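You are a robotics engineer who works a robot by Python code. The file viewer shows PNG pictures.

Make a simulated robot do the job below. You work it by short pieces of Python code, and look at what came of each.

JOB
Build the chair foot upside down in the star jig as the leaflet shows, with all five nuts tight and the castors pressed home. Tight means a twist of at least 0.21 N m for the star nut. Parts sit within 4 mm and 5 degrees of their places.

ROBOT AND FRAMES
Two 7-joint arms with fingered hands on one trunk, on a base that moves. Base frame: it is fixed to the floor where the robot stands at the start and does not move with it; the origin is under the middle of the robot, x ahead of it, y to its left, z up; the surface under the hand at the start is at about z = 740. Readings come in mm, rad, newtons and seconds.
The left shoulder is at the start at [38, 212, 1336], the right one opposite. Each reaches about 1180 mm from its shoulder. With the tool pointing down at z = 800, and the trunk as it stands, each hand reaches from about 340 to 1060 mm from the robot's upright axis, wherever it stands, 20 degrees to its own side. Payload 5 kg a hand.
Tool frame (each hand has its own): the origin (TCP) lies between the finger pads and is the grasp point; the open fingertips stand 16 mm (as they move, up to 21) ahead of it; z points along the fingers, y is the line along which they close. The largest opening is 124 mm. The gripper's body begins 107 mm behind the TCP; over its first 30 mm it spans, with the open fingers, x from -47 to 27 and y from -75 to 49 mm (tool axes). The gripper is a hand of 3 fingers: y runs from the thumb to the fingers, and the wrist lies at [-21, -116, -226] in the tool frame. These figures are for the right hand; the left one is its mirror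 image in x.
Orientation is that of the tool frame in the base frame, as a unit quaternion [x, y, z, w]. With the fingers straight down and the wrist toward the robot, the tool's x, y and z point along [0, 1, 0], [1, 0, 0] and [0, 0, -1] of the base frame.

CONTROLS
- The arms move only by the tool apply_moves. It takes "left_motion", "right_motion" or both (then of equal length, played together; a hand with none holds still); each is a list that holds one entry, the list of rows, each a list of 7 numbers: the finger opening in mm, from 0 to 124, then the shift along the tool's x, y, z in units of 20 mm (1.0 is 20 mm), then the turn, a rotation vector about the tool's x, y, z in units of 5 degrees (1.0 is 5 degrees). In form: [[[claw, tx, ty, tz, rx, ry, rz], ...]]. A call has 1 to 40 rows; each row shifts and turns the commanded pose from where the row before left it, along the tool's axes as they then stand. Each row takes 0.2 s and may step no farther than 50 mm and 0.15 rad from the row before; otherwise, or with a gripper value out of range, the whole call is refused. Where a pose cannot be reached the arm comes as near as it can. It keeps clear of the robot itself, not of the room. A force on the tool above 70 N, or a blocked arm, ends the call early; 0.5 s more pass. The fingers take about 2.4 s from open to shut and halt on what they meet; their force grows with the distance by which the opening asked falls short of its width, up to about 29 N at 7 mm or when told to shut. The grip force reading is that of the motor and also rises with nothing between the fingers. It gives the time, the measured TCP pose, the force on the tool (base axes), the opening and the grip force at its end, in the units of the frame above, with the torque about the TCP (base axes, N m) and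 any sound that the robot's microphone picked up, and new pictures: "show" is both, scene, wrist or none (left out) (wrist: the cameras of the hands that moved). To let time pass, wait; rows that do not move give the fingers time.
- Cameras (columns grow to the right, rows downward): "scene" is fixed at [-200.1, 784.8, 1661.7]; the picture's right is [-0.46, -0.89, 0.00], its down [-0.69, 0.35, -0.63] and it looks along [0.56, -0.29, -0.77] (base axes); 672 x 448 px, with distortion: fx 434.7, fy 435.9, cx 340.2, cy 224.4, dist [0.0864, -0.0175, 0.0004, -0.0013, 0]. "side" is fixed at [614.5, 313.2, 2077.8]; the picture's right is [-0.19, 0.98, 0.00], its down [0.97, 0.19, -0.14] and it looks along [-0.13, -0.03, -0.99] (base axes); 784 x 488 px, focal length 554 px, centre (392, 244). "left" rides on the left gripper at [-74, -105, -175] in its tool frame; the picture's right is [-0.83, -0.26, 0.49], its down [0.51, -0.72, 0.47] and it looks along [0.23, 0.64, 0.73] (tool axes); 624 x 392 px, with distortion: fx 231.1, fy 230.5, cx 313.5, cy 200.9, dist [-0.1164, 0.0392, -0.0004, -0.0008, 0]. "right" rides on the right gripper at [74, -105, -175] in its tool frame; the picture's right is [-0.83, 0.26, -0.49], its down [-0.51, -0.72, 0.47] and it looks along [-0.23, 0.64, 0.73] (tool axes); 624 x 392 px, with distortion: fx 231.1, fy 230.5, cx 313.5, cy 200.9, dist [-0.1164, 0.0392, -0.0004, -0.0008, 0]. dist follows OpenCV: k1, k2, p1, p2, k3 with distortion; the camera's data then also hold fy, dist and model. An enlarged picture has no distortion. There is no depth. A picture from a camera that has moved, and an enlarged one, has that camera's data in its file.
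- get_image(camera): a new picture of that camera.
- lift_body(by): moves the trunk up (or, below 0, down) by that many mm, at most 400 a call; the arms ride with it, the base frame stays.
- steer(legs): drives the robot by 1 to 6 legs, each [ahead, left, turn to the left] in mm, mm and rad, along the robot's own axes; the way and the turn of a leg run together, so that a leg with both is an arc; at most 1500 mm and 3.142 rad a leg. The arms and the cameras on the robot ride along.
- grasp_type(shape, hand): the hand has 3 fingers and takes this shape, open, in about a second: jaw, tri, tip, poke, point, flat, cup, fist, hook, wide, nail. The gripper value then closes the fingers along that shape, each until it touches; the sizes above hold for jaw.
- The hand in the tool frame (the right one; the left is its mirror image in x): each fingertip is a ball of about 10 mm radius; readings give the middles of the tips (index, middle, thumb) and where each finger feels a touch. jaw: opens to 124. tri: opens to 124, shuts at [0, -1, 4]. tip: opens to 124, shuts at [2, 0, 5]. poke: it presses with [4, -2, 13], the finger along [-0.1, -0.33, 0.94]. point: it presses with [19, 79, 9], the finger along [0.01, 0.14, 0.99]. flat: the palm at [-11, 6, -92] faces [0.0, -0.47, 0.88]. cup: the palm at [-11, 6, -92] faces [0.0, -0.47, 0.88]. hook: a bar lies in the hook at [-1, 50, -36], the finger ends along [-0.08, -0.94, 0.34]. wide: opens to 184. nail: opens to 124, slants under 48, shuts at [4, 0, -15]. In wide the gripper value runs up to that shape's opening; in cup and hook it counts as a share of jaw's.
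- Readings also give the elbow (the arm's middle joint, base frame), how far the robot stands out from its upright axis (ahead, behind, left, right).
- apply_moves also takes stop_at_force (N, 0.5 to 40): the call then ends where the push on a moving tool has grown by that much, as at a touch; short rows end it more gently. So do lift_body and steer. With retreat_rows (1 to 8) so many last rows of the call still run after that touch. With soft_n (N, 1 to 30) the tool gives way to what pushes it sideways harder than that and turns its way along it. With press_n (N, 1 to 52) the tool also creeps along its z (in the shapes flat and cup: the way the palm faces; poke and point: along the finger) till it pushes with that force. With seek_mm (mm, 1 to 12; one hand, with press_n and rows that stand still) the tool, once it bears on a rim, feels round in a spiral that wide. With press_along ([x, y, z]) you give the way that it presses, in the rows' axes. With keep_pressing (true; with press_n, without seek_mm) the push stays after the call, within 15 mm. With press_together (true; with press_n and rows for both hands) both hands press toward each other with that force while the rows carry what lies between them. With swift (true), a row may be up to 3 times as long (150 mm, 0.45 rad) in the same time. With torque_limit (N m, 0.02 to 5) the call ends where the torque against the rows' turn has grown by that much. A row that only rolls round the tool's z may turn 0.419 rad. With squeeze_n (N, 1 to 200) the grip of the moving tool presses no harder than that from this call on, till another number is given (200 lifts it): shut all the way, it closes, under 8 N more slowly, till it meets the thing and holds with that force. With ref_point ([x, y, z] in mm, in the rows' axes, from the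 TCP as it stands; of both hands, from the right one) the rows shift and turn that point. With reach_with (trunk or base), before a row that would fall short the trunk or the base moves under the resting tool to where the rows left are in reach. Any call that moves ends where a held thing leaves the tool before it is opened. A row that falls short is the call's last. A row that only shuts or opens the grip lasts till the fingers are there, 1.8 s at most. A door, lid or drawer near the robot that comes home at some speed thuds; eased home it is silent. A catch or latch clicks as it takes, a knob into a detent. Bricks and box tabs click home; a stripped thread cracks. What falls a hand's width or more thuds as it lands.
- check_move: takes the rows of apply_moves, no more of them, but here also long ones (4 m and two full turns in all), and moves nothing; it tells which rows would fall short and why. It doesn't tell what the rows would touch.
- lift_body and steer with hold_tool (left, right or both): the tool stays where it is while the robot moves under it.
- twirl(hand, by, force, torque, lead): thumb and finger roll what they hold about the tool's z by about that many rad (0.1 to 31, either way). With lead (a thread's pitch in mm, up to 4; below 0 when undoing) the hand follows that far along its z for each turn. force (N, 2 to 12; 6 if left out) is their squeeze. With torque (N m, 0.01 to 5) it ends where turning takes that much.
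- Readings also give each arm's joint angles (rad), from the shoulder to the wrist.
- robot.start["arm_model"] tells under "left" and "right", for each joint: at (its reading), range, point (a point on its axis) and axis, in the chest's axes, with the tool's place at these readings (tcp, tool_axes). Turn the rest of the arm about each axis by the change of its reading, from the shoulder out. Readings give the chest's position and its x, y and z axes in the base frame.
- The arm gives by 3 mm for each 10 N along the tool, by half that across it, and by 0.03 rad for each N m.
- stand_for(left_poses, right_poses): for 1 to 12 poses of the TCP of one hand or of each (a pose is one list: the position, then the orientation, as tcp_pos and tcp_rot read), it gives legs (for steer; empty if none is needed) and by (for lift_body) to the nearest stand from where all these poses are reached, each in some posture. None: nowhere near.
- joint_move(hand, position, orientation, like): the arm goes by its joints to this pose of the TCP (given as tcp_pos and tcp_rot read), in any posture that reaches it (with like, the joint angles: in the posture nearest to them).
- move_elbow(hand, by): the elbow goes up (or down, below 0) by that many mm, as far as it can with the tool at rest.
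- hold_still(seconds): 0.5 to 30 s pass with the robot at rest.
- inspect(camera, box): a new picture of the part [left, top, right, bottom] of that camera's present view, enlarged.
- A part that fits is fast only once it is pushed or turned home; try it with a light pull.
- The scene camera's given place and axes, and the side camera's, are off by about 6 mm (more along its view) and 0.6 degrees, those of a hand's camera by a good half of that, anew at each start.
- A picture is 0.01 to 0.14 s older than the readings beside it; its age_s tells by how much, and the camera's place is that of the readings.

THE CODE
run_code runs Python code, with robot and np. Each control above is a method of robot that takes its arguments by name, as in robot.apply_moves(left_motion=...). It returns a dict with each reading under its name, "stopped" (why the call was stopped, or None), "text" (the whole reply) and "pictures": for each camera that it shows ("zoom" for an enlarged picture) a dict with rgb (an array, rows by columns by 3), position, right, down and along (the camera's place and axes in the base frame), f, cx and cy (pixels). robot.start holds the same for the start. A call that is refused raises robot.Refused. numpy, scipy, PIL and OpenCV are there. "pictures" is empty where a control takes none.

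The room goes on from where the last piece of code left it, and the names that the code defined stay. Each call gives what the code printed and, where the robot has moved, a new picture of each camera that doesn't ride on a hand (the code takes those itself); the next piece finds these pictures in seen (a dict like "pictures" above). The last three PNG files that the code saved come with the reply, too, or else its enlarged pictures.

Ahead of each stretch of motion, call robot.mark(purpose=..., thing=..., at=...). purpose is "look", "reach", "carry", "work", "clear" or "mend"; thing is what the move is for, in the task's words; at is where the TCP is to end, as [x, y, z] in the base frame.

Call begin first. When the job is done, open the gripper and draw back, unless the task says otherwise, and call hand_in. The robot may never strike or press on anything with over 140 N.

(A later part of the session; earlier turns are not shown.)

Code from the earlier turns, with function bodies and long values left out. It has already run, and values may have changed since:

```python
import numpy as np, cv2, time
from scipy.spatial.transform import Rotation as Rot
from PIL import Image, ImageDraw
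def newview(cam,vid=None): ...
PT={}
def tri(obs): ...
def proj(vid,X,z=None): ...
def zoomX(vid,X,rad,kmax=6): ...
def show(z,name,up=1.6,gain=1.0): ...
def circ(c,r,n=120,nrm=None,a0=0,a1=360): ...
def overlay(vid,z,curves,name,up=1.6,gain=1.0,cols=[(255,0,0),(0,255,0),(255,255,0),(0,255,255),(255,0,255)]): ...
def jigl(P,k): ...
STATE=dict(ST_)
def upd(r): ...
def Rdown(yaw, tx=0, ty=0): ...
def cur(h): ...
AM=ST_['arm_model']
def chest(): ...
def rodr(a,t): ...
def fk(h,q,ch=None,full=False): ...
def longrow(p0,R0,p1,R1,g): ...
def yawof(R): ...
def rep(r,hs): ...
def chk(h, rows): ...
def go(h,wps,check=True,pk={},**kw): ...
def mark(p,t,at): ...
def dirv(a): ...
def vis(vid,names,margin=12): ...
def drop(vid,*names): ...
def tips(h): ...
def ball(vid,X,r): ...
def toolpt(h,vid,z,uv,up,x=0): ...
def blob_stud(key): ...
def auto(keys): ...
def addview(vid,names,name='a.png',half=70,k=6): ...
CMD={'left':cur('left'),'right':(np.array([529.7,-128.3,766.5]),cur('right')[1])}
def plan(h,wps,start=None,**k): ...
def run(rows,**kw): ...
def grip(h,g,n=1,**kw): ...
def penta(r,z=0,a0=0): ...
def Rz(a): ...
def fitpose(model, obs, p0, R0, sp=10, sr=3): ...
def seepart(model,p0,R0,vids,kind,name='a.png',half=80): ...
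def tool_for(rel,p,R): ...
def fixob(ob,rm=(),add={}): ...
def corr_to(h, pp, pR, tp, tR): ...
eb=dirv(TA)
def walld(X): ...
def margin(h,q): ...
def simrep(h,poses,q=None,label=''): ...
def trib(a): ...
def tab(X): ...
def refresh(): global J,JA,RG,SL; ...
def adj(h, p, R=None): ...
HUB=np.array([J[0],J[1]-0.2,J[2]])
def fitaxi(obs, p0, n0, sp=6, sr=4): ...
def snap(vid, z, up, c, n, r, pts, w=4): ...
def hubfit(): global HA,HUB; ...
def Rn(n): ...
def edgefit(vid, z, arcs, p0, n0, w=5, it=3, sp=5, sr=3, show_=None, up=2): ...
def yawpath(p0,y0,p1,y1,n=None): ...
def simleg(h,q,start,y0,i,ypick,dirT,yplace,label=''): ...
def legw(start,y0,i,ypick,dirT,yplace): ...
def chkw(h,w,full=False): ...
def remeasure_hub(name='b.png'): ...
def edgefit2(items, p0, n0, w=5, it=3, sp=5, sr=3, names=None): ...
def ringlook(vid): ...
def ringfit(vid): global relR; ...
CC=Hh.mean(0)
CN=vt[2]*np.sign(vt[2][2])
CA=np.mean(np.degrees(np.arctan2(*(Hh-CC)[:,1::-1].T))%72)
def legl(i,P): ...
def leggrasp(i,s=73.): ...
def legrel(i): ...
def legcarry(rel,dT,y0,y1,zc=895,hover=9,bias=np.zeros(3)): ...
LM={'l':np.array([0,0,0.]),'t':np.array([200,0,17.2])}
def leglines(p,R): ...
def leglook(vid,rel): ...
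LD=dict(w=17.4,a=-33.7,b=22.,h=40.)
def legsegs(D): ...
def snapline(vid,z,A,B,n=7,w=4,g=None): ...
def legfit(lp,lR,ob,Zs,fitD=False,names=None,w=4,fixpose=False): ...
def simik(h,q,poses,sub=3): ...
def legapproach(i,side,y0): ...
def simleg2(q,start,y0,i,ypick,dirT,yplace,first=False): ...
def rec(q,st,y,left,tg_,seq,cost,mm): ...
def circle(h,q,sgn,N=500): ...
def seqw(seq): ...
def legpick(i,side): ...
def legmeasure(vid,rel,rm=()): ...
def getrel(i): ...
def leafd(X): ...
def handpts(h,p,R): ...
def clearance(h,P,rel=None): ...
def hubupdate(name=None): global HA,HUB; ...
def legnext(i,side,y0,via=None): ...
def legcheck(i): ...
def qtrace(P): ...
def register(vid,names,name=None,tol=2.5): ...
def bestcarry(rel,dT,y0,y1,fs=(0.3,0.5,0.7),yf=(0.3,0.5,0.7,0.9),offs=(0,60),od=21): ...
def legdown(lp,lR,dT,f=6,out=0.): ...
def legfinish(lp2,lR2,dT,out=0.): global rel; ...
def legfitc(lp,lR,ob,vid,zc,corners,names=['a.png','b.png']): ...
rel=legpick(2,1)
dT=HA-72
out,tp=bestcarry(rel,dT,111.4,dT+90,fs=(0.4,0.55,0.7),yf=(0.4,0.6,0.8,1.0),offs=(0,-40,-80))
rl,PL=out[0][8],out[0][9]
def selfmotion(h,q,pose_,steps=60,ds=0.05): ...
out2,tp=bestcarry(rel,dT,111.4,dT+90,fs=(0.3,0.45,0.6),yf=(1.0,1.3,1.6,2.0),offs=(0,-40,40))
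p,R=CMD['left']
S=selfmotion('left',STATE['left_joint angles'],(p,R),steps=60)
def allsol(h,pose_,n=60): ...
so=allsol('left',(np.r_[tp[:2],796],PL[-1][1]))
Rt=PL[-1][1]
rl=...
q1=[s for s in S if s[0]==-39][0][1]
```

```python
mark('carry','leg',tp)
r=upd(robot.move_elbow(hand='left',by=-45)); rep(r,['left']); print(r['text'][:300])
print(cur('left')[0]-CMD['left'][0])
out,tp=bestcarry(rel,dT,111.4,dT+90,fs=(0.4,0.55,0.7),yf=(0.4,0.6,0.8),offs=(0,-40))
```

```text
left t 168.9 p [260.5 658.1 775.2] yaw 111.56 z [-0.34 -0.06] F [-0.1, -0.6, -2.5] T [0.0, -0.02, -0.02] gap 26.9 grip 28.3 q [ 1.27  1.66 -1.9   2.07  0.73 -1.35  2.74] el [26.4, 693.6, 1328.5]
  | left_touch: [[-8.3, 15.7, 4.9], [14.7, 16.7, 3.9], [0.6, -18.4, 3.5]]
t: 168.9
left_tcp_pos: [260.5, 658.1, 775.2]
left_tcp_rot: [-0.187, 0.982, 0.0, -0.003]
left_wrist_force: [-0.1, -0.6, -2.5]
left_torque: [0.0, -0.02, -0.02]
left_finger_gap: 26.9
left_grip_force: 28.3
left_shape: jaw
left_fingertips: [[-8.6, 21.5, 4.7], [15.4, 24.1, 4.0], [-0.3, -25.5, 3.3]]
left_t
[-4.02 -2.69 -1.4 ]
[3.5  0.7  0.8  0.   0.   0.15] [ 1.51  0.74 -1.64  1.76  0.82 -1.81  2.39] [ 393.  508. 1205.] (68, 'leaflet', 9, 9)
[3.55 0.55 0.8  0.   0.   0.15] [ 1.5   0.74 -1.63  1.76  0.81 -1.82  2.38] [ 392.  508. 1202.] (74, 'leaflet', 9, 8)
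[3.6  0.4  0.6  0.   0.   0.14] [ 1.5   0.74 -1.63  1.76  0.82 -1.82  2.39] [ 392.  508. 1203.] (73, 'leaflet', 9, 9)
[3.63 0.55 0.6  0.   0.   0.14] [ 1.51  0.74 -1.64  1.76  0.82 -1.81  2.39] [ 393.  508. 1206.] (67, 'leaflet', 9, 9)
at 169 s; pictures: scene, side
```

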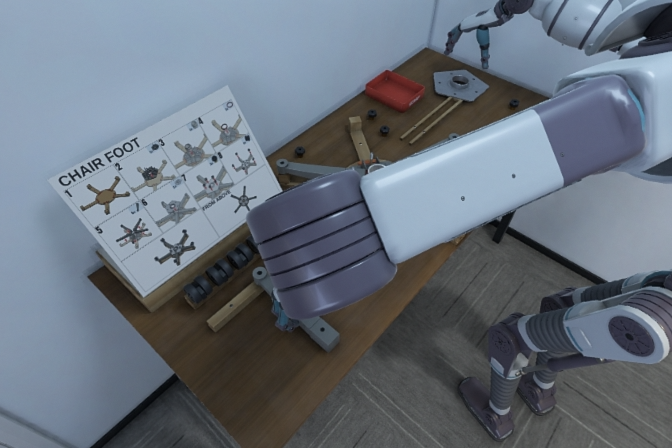

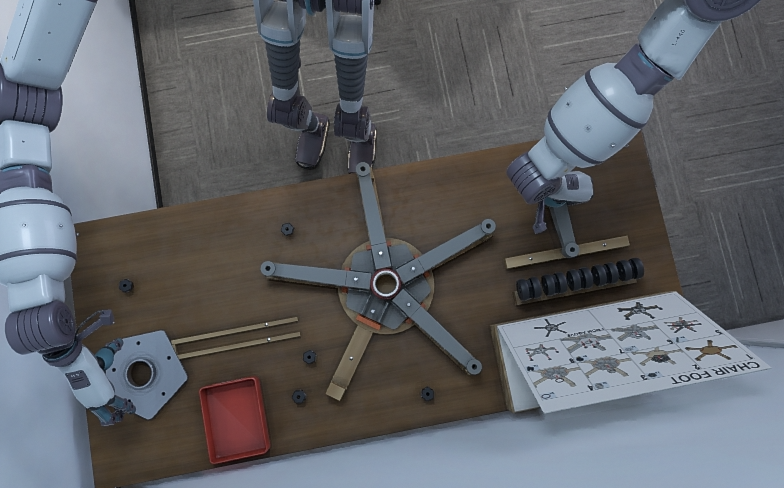

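```python
rl=out[1][8]; t=chk('left',rl); print(t)
if 'every' in t:
    mark('carry','leg',tp); r=run({'left':rl})
    print(cur('left')[0]-CMD['left'][0])
    lp,lR,ob=legmeasure('L16',rel); print(lp,ob)
    show(zoomX('side',lp+[60,-15,0],150),'b.png',1.6,1.2)
```

```text
every row is in reach
left t 173.5 p [675.8 257.6 862.3] yaw 75.75 z [0.13 0.1 ] F [-0.1, 0.5, -2.7] T [-0.04, 0.01, -0.01] gap 26.9 grip 28.1 q [ 1.54  0.74 -1.68  1.76  0.84 -1.79  2.41] el [396.9, 506.9, 1216.7]
  | left_touch: [[-7.3, 15.7, 5.0], [15.8, 17.2, 4.3], [0.4, -18.0, 2.4]] | left joints allow a turn about the tool's z of: [1.92, -0.698]
[-0.21  0.06 -0.83]
[603.49 275.5  865.74] [('side', 't', array([-0.11,  0.28])), ('scene', 'l', array([ 0.07, -0.19])), ('scene', 't', array([ 0.04, -0.31])), ('L16', 't', array([ 0.51, -0.12]))]
at 173 s; pictures: scene, side, c.png, b.png
```

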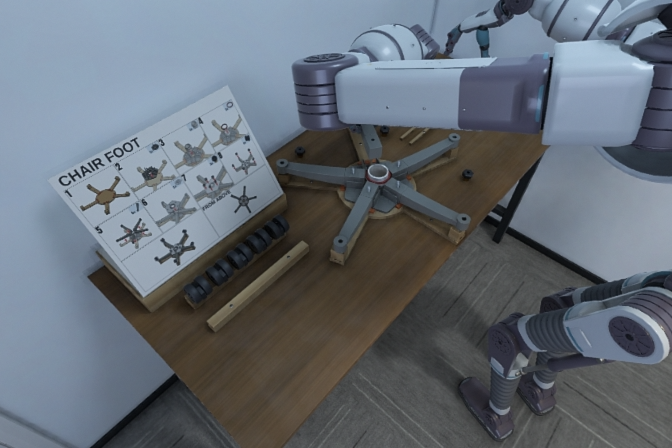

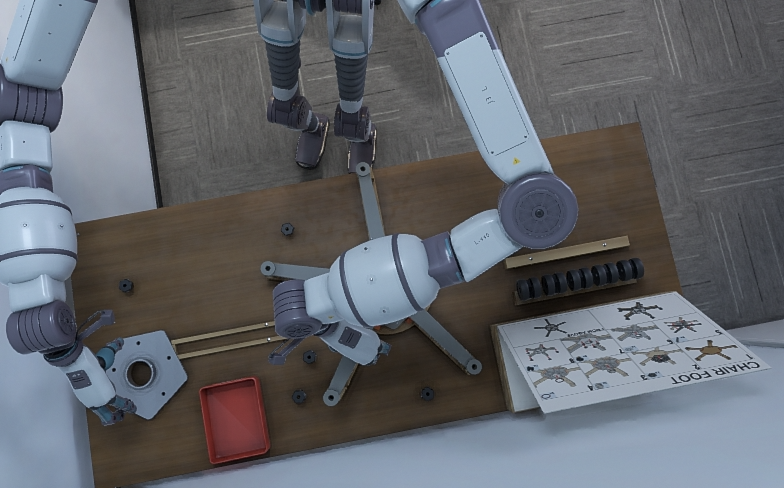

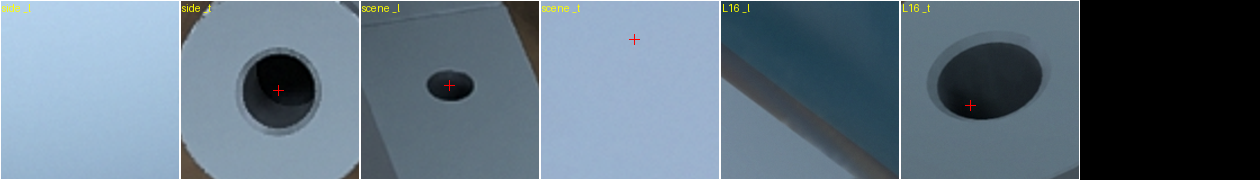

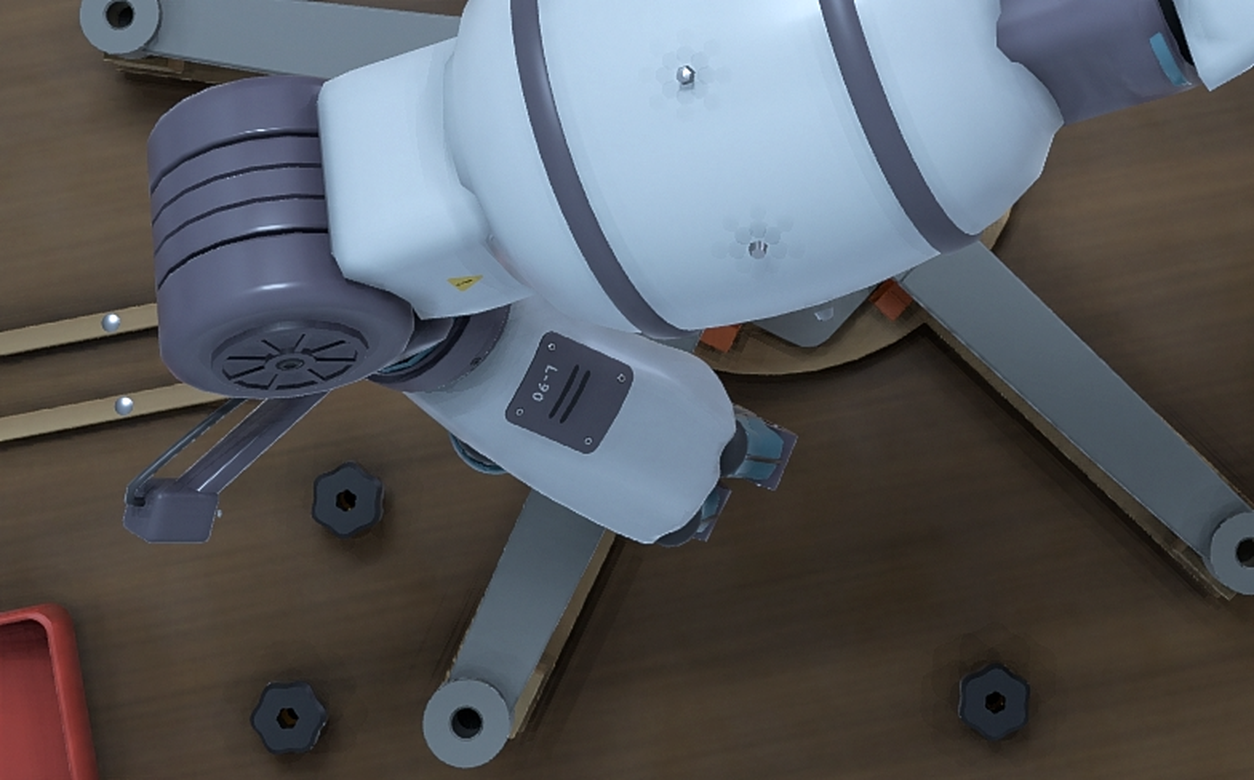

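```python
print(LD)
zs=zoomX('scene',lp+[-10,0,-25],55); show(zs,'a.png',1.8,1.3)
zl=zoomX('L16',lp+lR@[80,0,-10],140); show(zl,'b.png',1.8,1.3)
```

```text
{'w': np.float64(17.930593772675063), 'a': np.float64(-33.87273722508577), 'b': 22.0, 'h': np.float64(39.62821971584694)}
at 173 s; pictures: a.png, b.png
```

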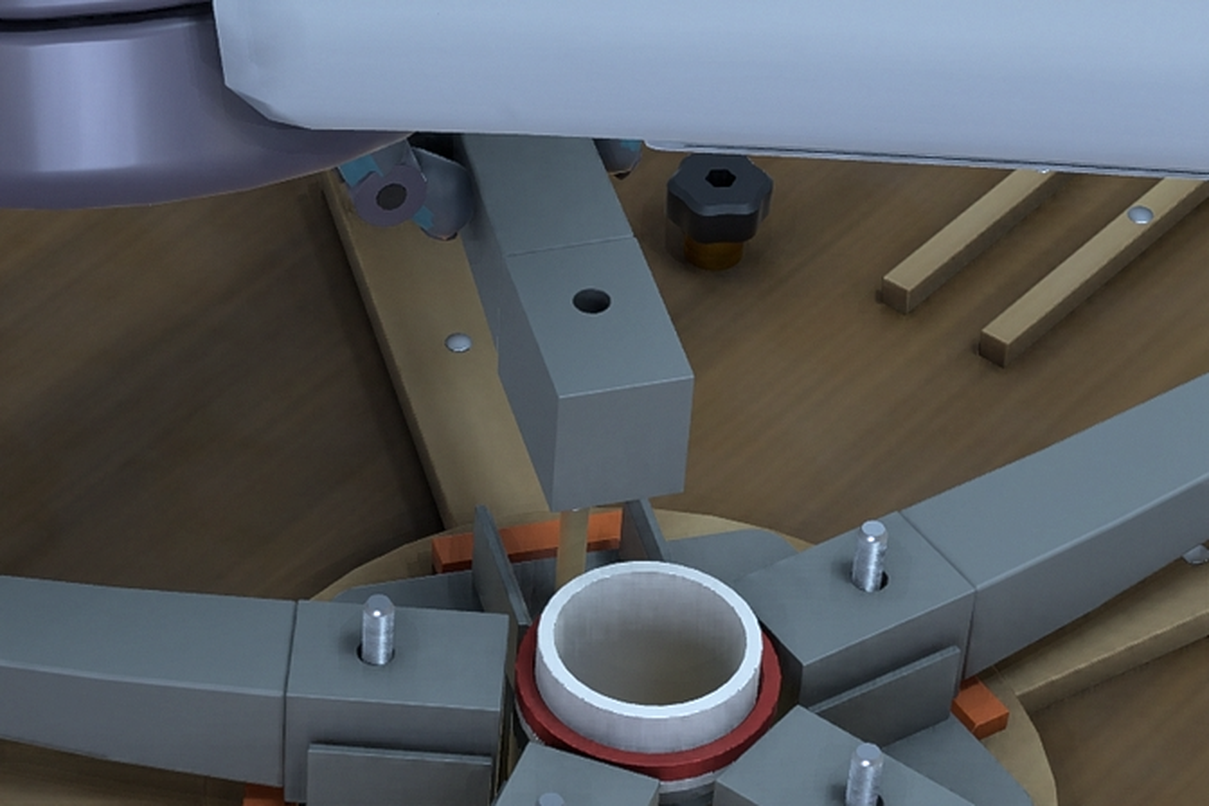

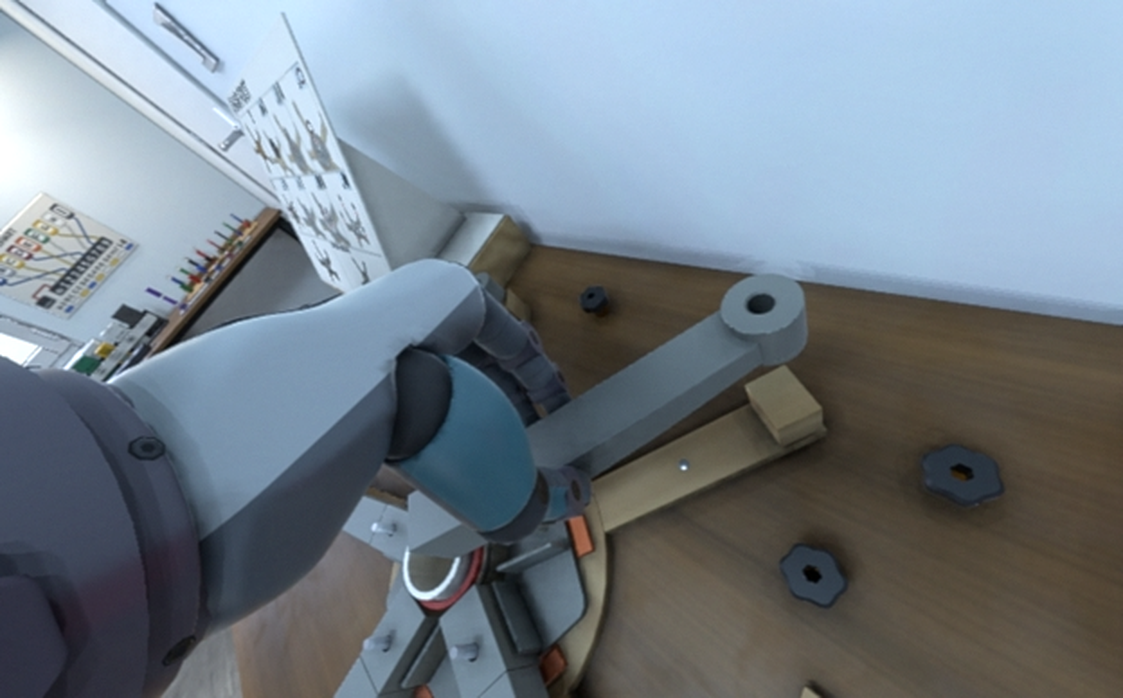

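```python
ob2=fixob(ob,rm=[('scene','t')],add={('L16','t'):(88,75)})
register('L16',['v1','v2','v3','s3','n3','n4','n5'])
zl=zoomX('L16',lp+lR@[-15,-10,-20],45)
p0,R0=fitpose(LM,ob2,lp,lR)
lp2,lR2,D=legfit(p0,R0,ob2,{'scene':zs,'L16':zl},names=['a.png','b.png'],w=4)
print('bottom of hole',lp2-40*lR2[:,2],'stud',PT['v0'],dT)
```

```text
registered L16 7 [ 0.16 -0.08 -0.15 -1.8  -0.66  0.06] max res 3.8
fit res 0.31 delta [-0.64  0.16  1.58 -0.18 -0.53  0.4 ]
holes res 1.1 edges 64 inl 64 p [602.63 275.87 867.75] dir -14.33 pitch(tip up) 0.89 roll -0.30 
bottom of hole [603.18 275.52 827.75] stud [603.78 275.5  818.  ] -14.724884341821557
at 173 s; pictures: a.png, b.png
```

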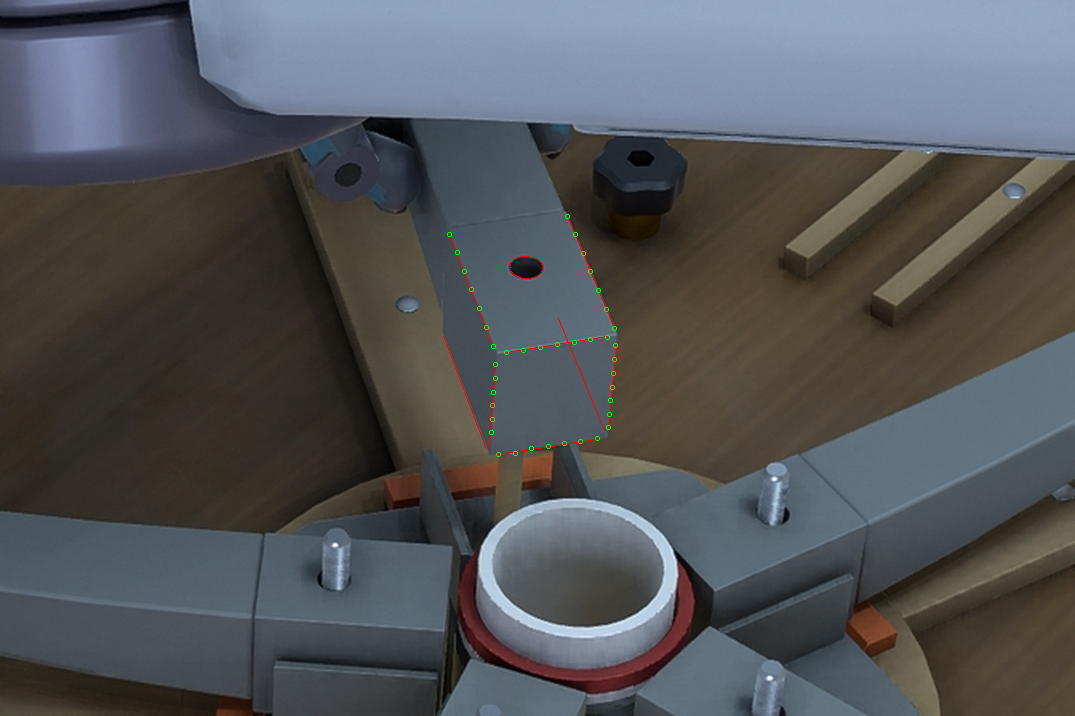

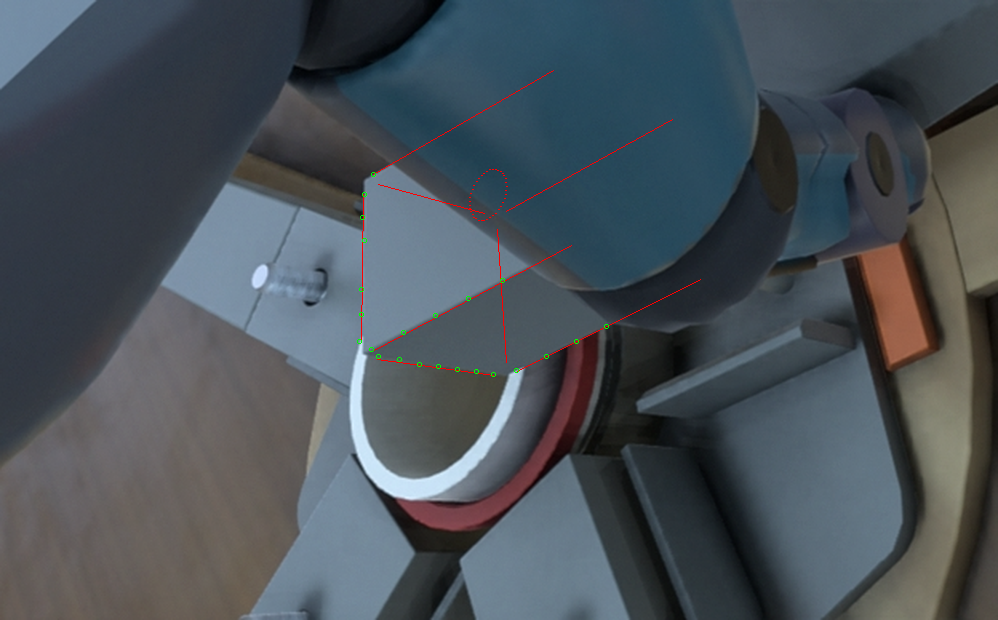

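```python
X=legfinish(lp2,lR2,dT,out=0.4)
```

```text
left t 174.4 p [677.1 257.4 856.2] yaw 75.86 z [-0.85  0.57] F [0.4, -0.6, -2.5] T [0.01, -0.01, -0.01] gap 26.9 grip 28.7 q [ 1.54  0.73 -1.68  1.74  0.84 -1.79  2.4 ] el [398.3, 503.6, 1210.2]
  | left_touch: [[-8.2, 16.6, 5.0], [15.5, 17.6, 3.6], [0.0, -18.1, 2.9]] | left joints allow a turn about the tool's z of: [1.92, -0.698]
left over [ 0.27 -0.04  0.  ] 823.0469339007532
STOPPED: stopped in row 12 (left hand): the force on the tool changed by as much as was asked; the commanded pose now lies on the row's line, as far along as the tool got
left t 178.0 p [677.7 256.4 793.9] yaw 75.75 z [-0.85  0.57] F [-0.1, 0.5, -2.8] T [0.0, -0.04, -0.05] gap 26.9 grip 28.0 q [ 1.48  0.69 -1.72  1.66  0.8  -1.71  2.42] el [400.3, 488.5, 1182.9]
  | left_touch: [[-8.1, 16.3, 4.4], [15.7, 17.6, 3.6], [-0.2, -18.1, 3.0]] | left joints allow a turn about the tool's z of: [1.92, -0.873] | stopped in row 12 (left hand): the force on the tool changed by as much as was asked; the commanded pose now lies on the row's line, as far along as the tool got
leg now [604.63 274.62 800.75] stud [603.74 275.51 752.  ]
at 178 s; pictures: scene, side, b.png
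```

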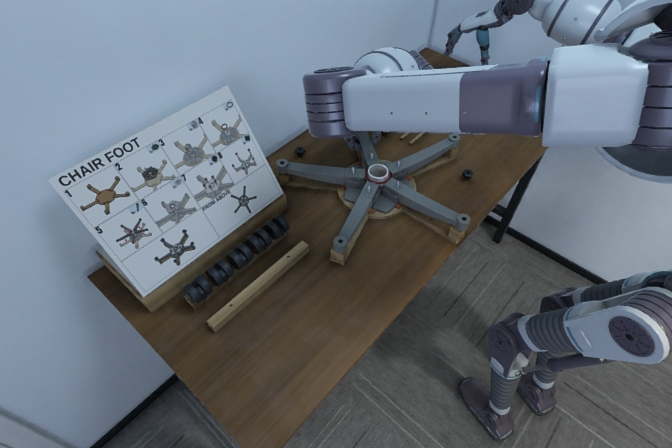

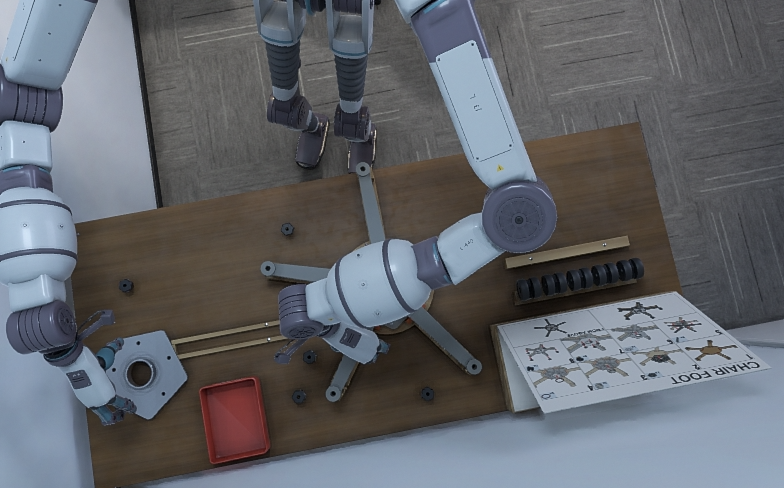

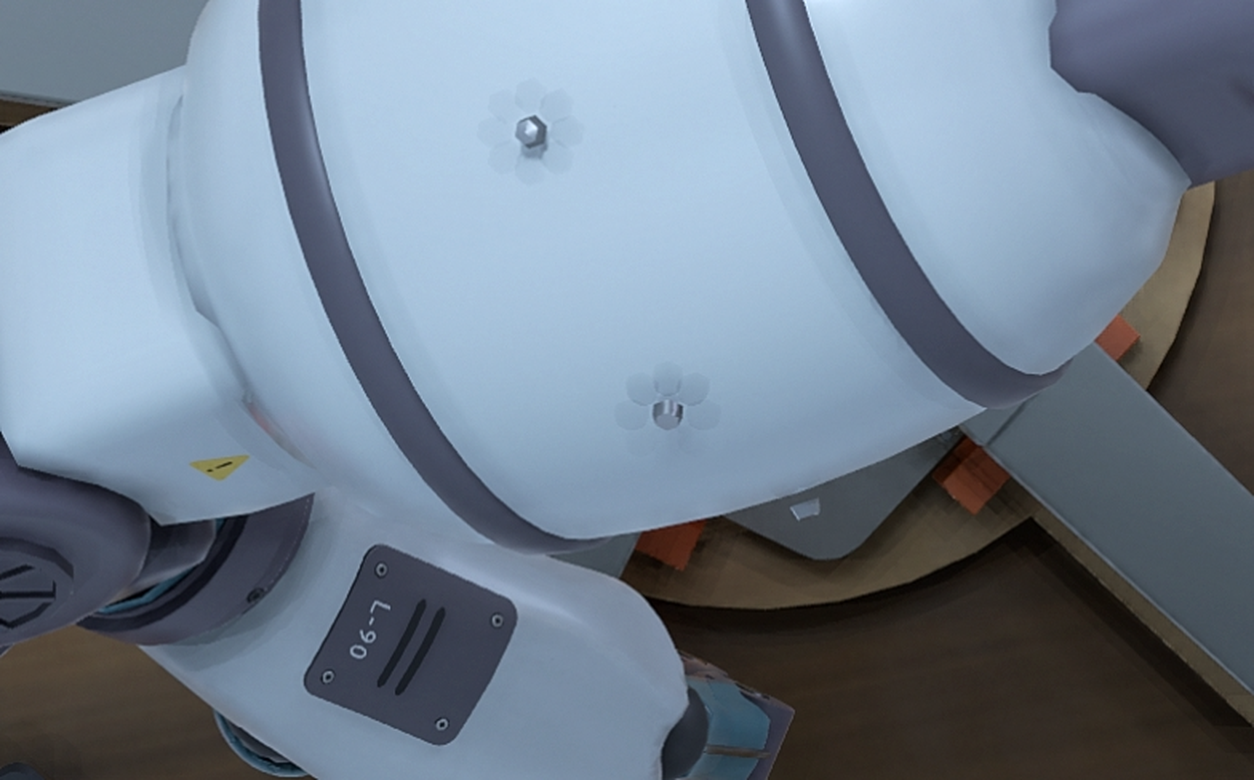

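```python
def ortho(vid,z,X,rad=25,n=250):
    g=np.linspace(-rad,rad,n); P=np.array([[X[0]+a,X[1]+b,X[2]] for b in g[::-1] for a in g]); uv=proj(vid,P,z).astype(np.float32)-0.5
    return cv2.remap(z['rgb'],uv[:,0].reshape(n,n),uv[:,1].reshape(n,n),cv2.INTER_CUBIC)
ims=[]; NZ={}
for k in range(1,6):
    X=PT['n%d'%k]; z=zoomX('side',X,25); NZ[k]=z; ims.append(ortho('side',z,X))
Image.fromarray(np.clip(np.hstack(ims)*2.0,0,255).astype(np.uint8)).save('a.png')
show(zoomX('scene',PT['n5']-[0,0,14],25),'b.png',1.6,1.8)
show(zoomX('L16',PT['n4']-[0,0,10],30),'c.png',1.6,1.5)
```

```text
at 178 s; pictures: a.png, b.png, c.png
```

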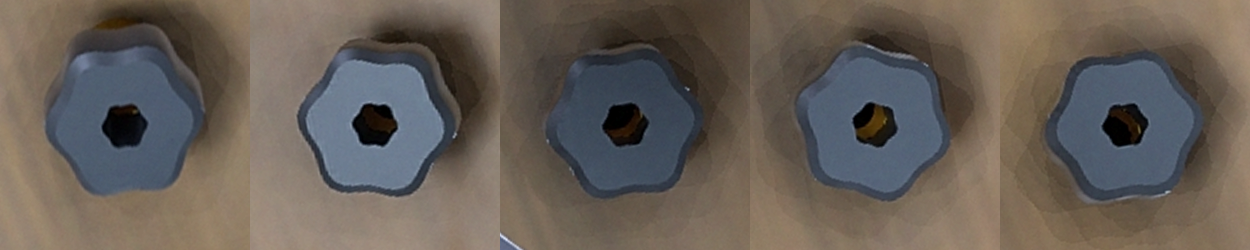

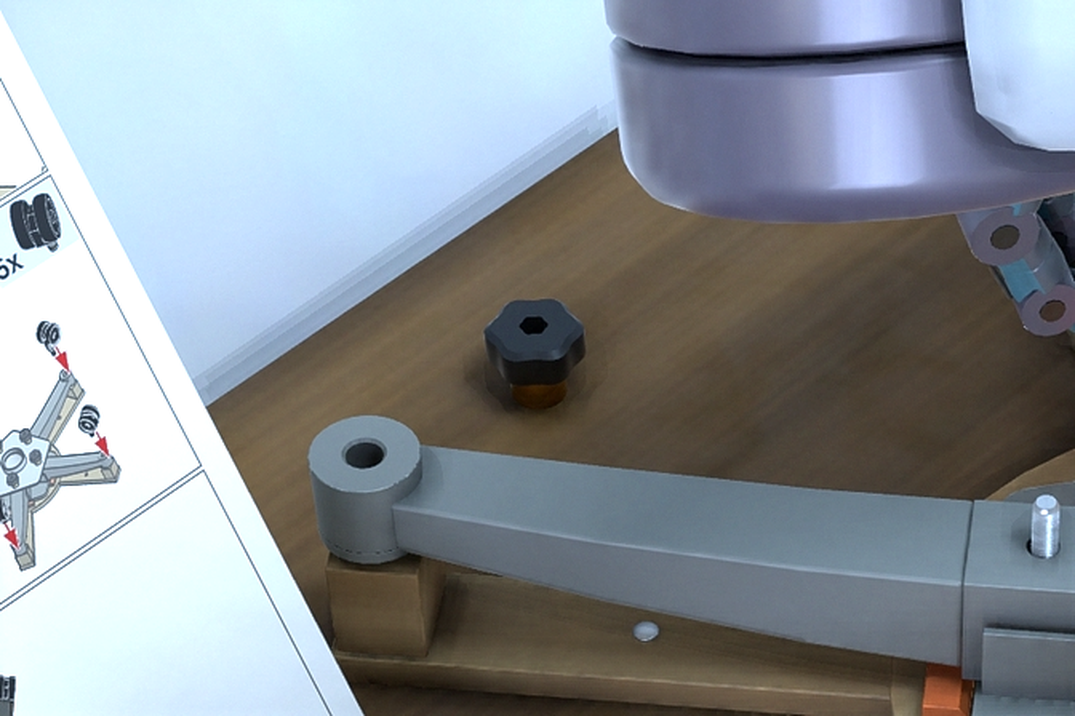

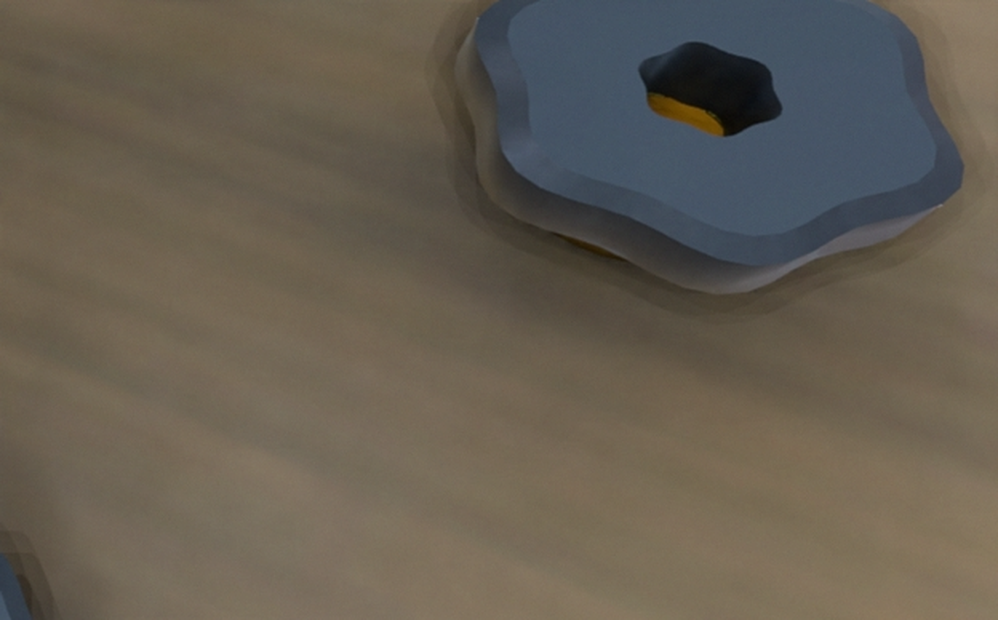

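```python
LOBE={1:-1.,2:0.,3:3.,4:-14.,5:8.}
p,R=CMD['left']; mark('clear','leg',p+[0,0,65]); r=grip('left',48,1)
h5=PT['n5']-28*eb; h5[2]=852
w=[(np.r_[p[:2],868],None,48,45),((p+h5)/2*[1,1,0]+[0,0,868],Rdown(30),50,80),(h5,Rdown(-22),52)]
rl,PL=plan('left',w); t=chk('left',rl); c=clearance('left',PL); print(t,c); simrep('left',PL)
if 'every' in t and c[0]>15:
    mark('reach','star nut',h5); r=run({'left':rl})
    newview('side'); newview('scene'); hubupdate(); show(zoomX('side',HUB+[0,0,50],110),'a.png',1.6,1.2)
```

```text
left t 179.4 p [677.6 256.2 793.8] yaw 75.75 z [-0.85  0.57] F [0.1, 0.2, 0.8] T [-0.03, 0.0, 0.0] gap 48.1 grip 0.1 q [ 1.47  0.69 -1.72  1.66  0.8  -1.71  2.42] el [400.3, 488.5, 1182.9]
  | left_mean force: [-0.05, 0.11, 0.2] | right_mean force: [0.05, -0.13, 0.01] | left joints allow a turn about the tool's z of: [1.92, -0.873]
every row is in reach (54, 'back', 0, 16)
 side wall: elbow 1031 wrist 627; back wall wrist 194; elbow zmin 1190; joint margin 0.25 (j6); err 0.0 end q [ 1.8   1.09 -2.06  1.54  1.44 -0.39  0.17] elbow [ 284.  622. 1305.]
left t 183.2 p [739.3 424.3 852.4] yaw -22.17 z [-0.13  0.19] F [-0.6, -0.2, -1.1] T [-0.03, 0.03, -0.01] gap 51.3 grip 0.1 q [ 1.78  1.1  -2.03  1.54  1.44 -0.4   0.16] el [283.8, 622.4, 1300.6]
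  | left joints allow a turn about the tool's z of: [0.0, 0.0]
hub [536.03 293.29 752.  ] 57.26 (0, 1, 2, 3, 4)
at 183 s; pictures: scene, side, a.png
```

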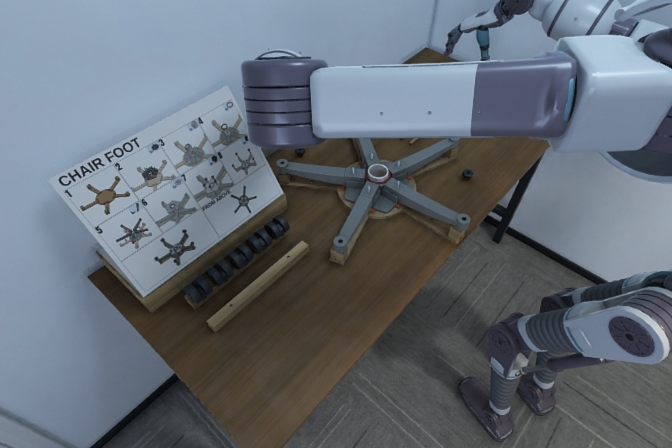

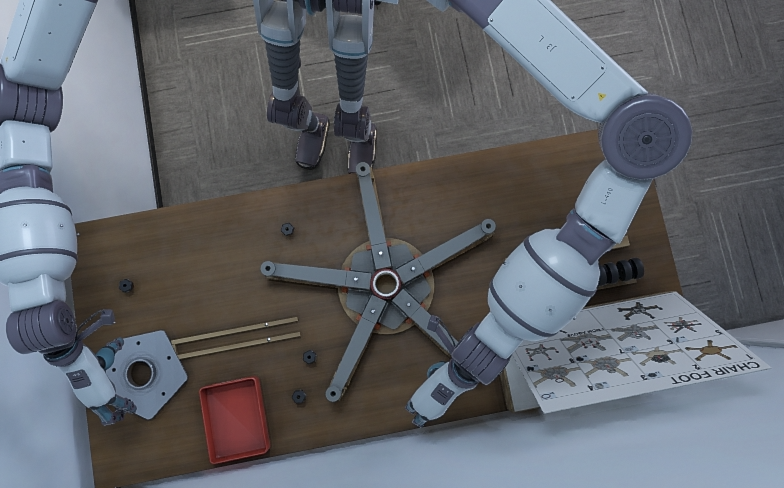

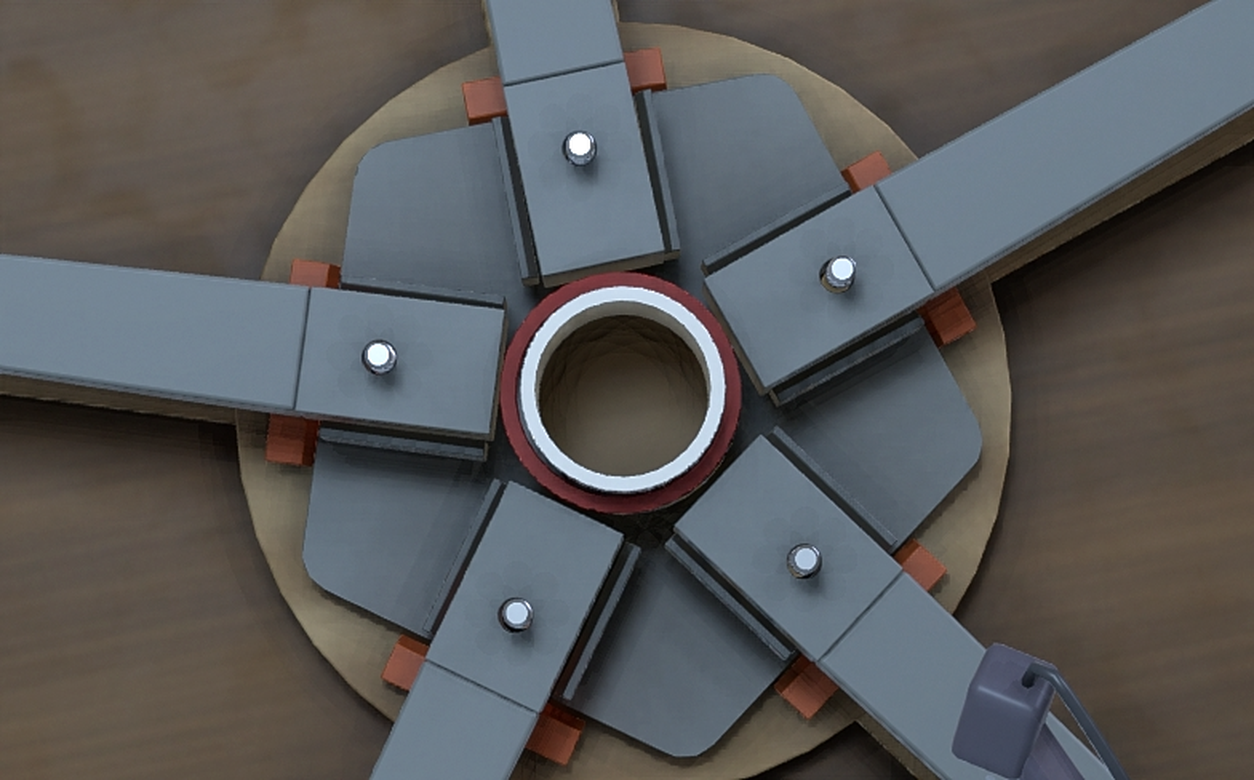

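```python
newview('right','R18')
CM={'h%d'%i:70.04*dirv(72*i) for i in range(5)}
def Rcov(n,a):
    n=np.array(n,float)/np.linalg.norm(n); x=dirv(a); x=x-n*(x@n); x/=np.linalg.norm(x); return np.c_[x,np.cross(n,x),n]
Hs=np.array([PT['h%d'%i] for i in range(5)]); c0=Hs.mean(0); n0=np.linalg.svd(Hs-c0)[2][-1]; n0*=np.sign(n0[2]); print(c0,n0,CC,CN,CA)
cR=Rcov(n0,CA)
ob=seepart(CM,c0,cR,['side','R18'],'hole',name='c.png')
z=zoomX('R18',c0,100); overlay('R18',z,[circ(c0+cR@v,5,40,n0) for v in CM.values()]+[circ(c0+15.6*n0,32.75,90,n0),circ(c0+15.6*n0,29.6,90,n0)],'a.png',1.8,1.2)
z=zoomX('side',c0,100); overlay('side',z,[circ(c0+cR@v,5,40,n0) for v in CM.values()]+[circ(c0+15.6*n0,32.75,90,n0),circ(c0+15.6*n0,29.6,90,n0)],'b.png',1.6,1.2)
```

```text
[ 843.59 -226.26  750.14] [ 0.01 -0.07  1.  ] [ 843.27 -226.38  750.28] [ 0.01 -0.07  1.  ] 58.948996470817875
at 183 s; pictures: c.png, a.png, b.png
```

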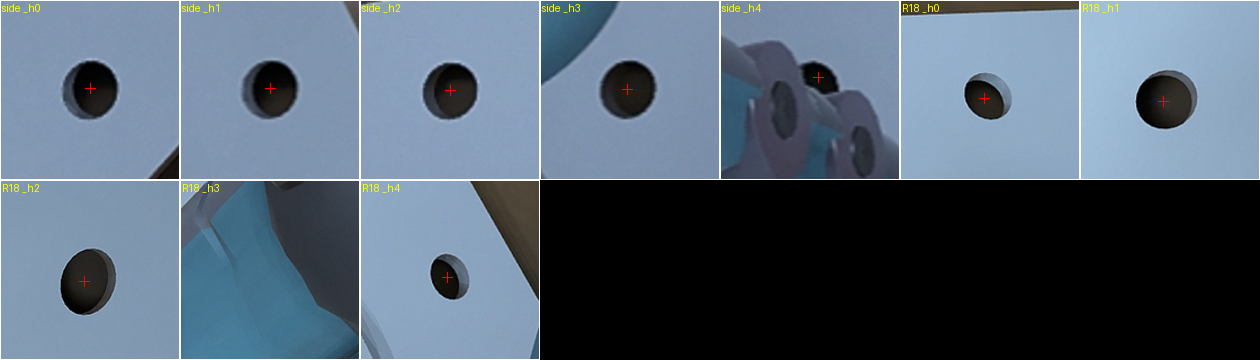

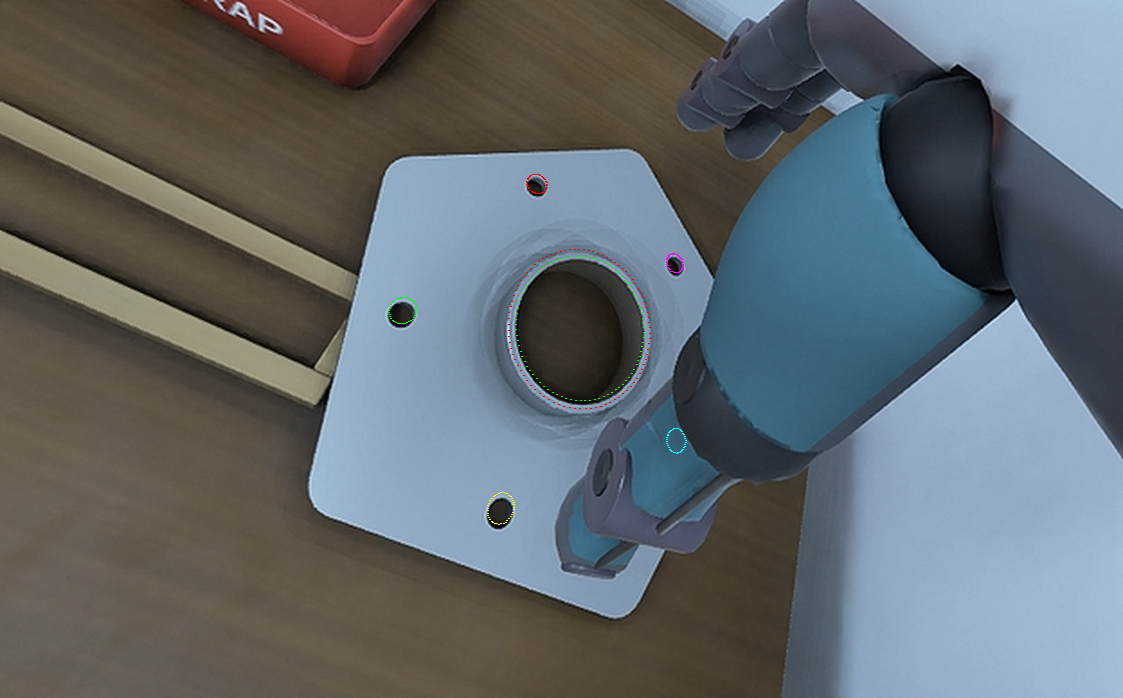

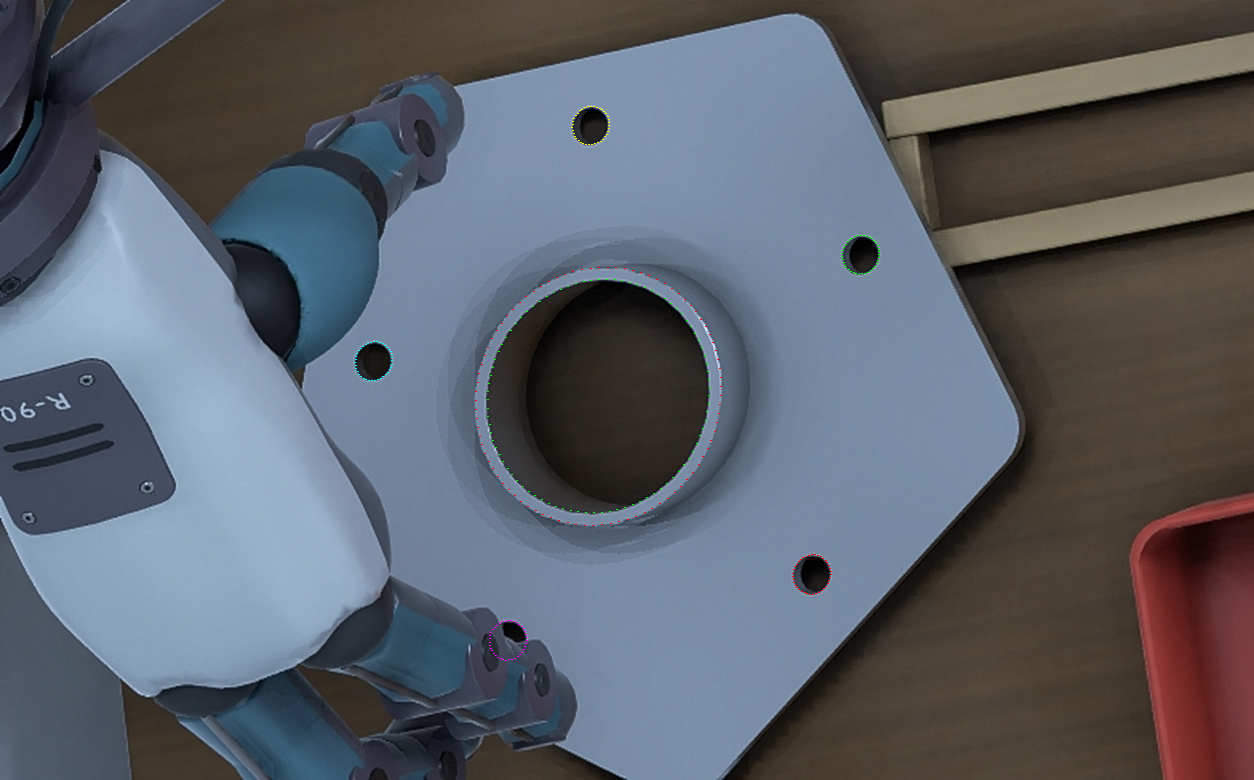

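```python
print(cur('right')[0],CMD['right'][0])
def Rtool(n,yaw):
    z=-np.array(n,float)/np.linalg.norm(n); y=dirv(yaw); y=y-z*(y@z); y/=np.linalg.norm(y); return np.c_[np.cross(y,z),y,z]
Rg=Rtool(n0,24); tg=c0+n0*16.3-Rg@np.array([-3,1.5,0])
off=CMD['right'][0]-cur('right')[0]; print('off',off)
w=[(tg+n0*45+off*0.5,Rg,92,20),(tg+n0*20+off*0.5,Rg,84)]
rl,PL=plan('right',w,v=30); print(chk('right',rl),clearance('right',PL)); simrep('right',PL)
mark('reach','cover plate',tg); r=run({'right':rl})
pm,Rm=cur('right'); print('collar centre in tool',Rm.T@(c0-pm),'normal in tool',Rm.T@n0*57.3); print(STATE['right_fingertips'])
newview('right','R19')
z=zoomX('R19',c0,100); overlay('R19',z,[circ(c0+cR@v,5,40,n0) for v in CM.values()]+[circ(c0+15.6*n0,32.75,90,n0),circ(c0+15.6*n0,29.6,90,n0)],'a.png',1.8,1.2)
z=zoomX('side',c0,100); overlay('side',z,[np.array([t]) for t in tips('right')],'b.png',1.6,1.2)
```

```text
[ 841.2 -225.   850. ] [ 843.27 -226.38  850.28]
off [ 2.07 -1.38  0.28]
every row is in reach (94, 'side', 8, 3)
 side wall: elbow 173 wrist 160; back wall wrist 381; elbow zmin 1029; joint margin 0.96 (j2); err 0.0 end q [ 0.97  0.56 -0.71  1.26  0.91 -0.91 -0.06] elbow [ 325. -445. 1029.]
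right t 184.9 p [ 839.6 -225.3  786. ] yaw 23.89 z [-0.39  3.39] F [0.4, 0.9, 0.6] T [0.0, -0.01, 0.0] gap 86.9 grip 2.3 q [ 0.96  0.56 -0.7   1.27  0.89 -0.92 -0.05] el [325.1, -445.0, 1027.7]
  | right joints allow a turn about the tool's z of: [2.618, -1.222]
collar centre in tool [-4.54  2.61 35.71] normal in tool [ -0.36  -0.22 -57.3 ]
[[8.0, 53.0, 5.6], [-14.4, 52.9, 5.3], [0.5, -53.5, 3.6]]
at 185 s; pictures: scene, side, a.png, b.png
```

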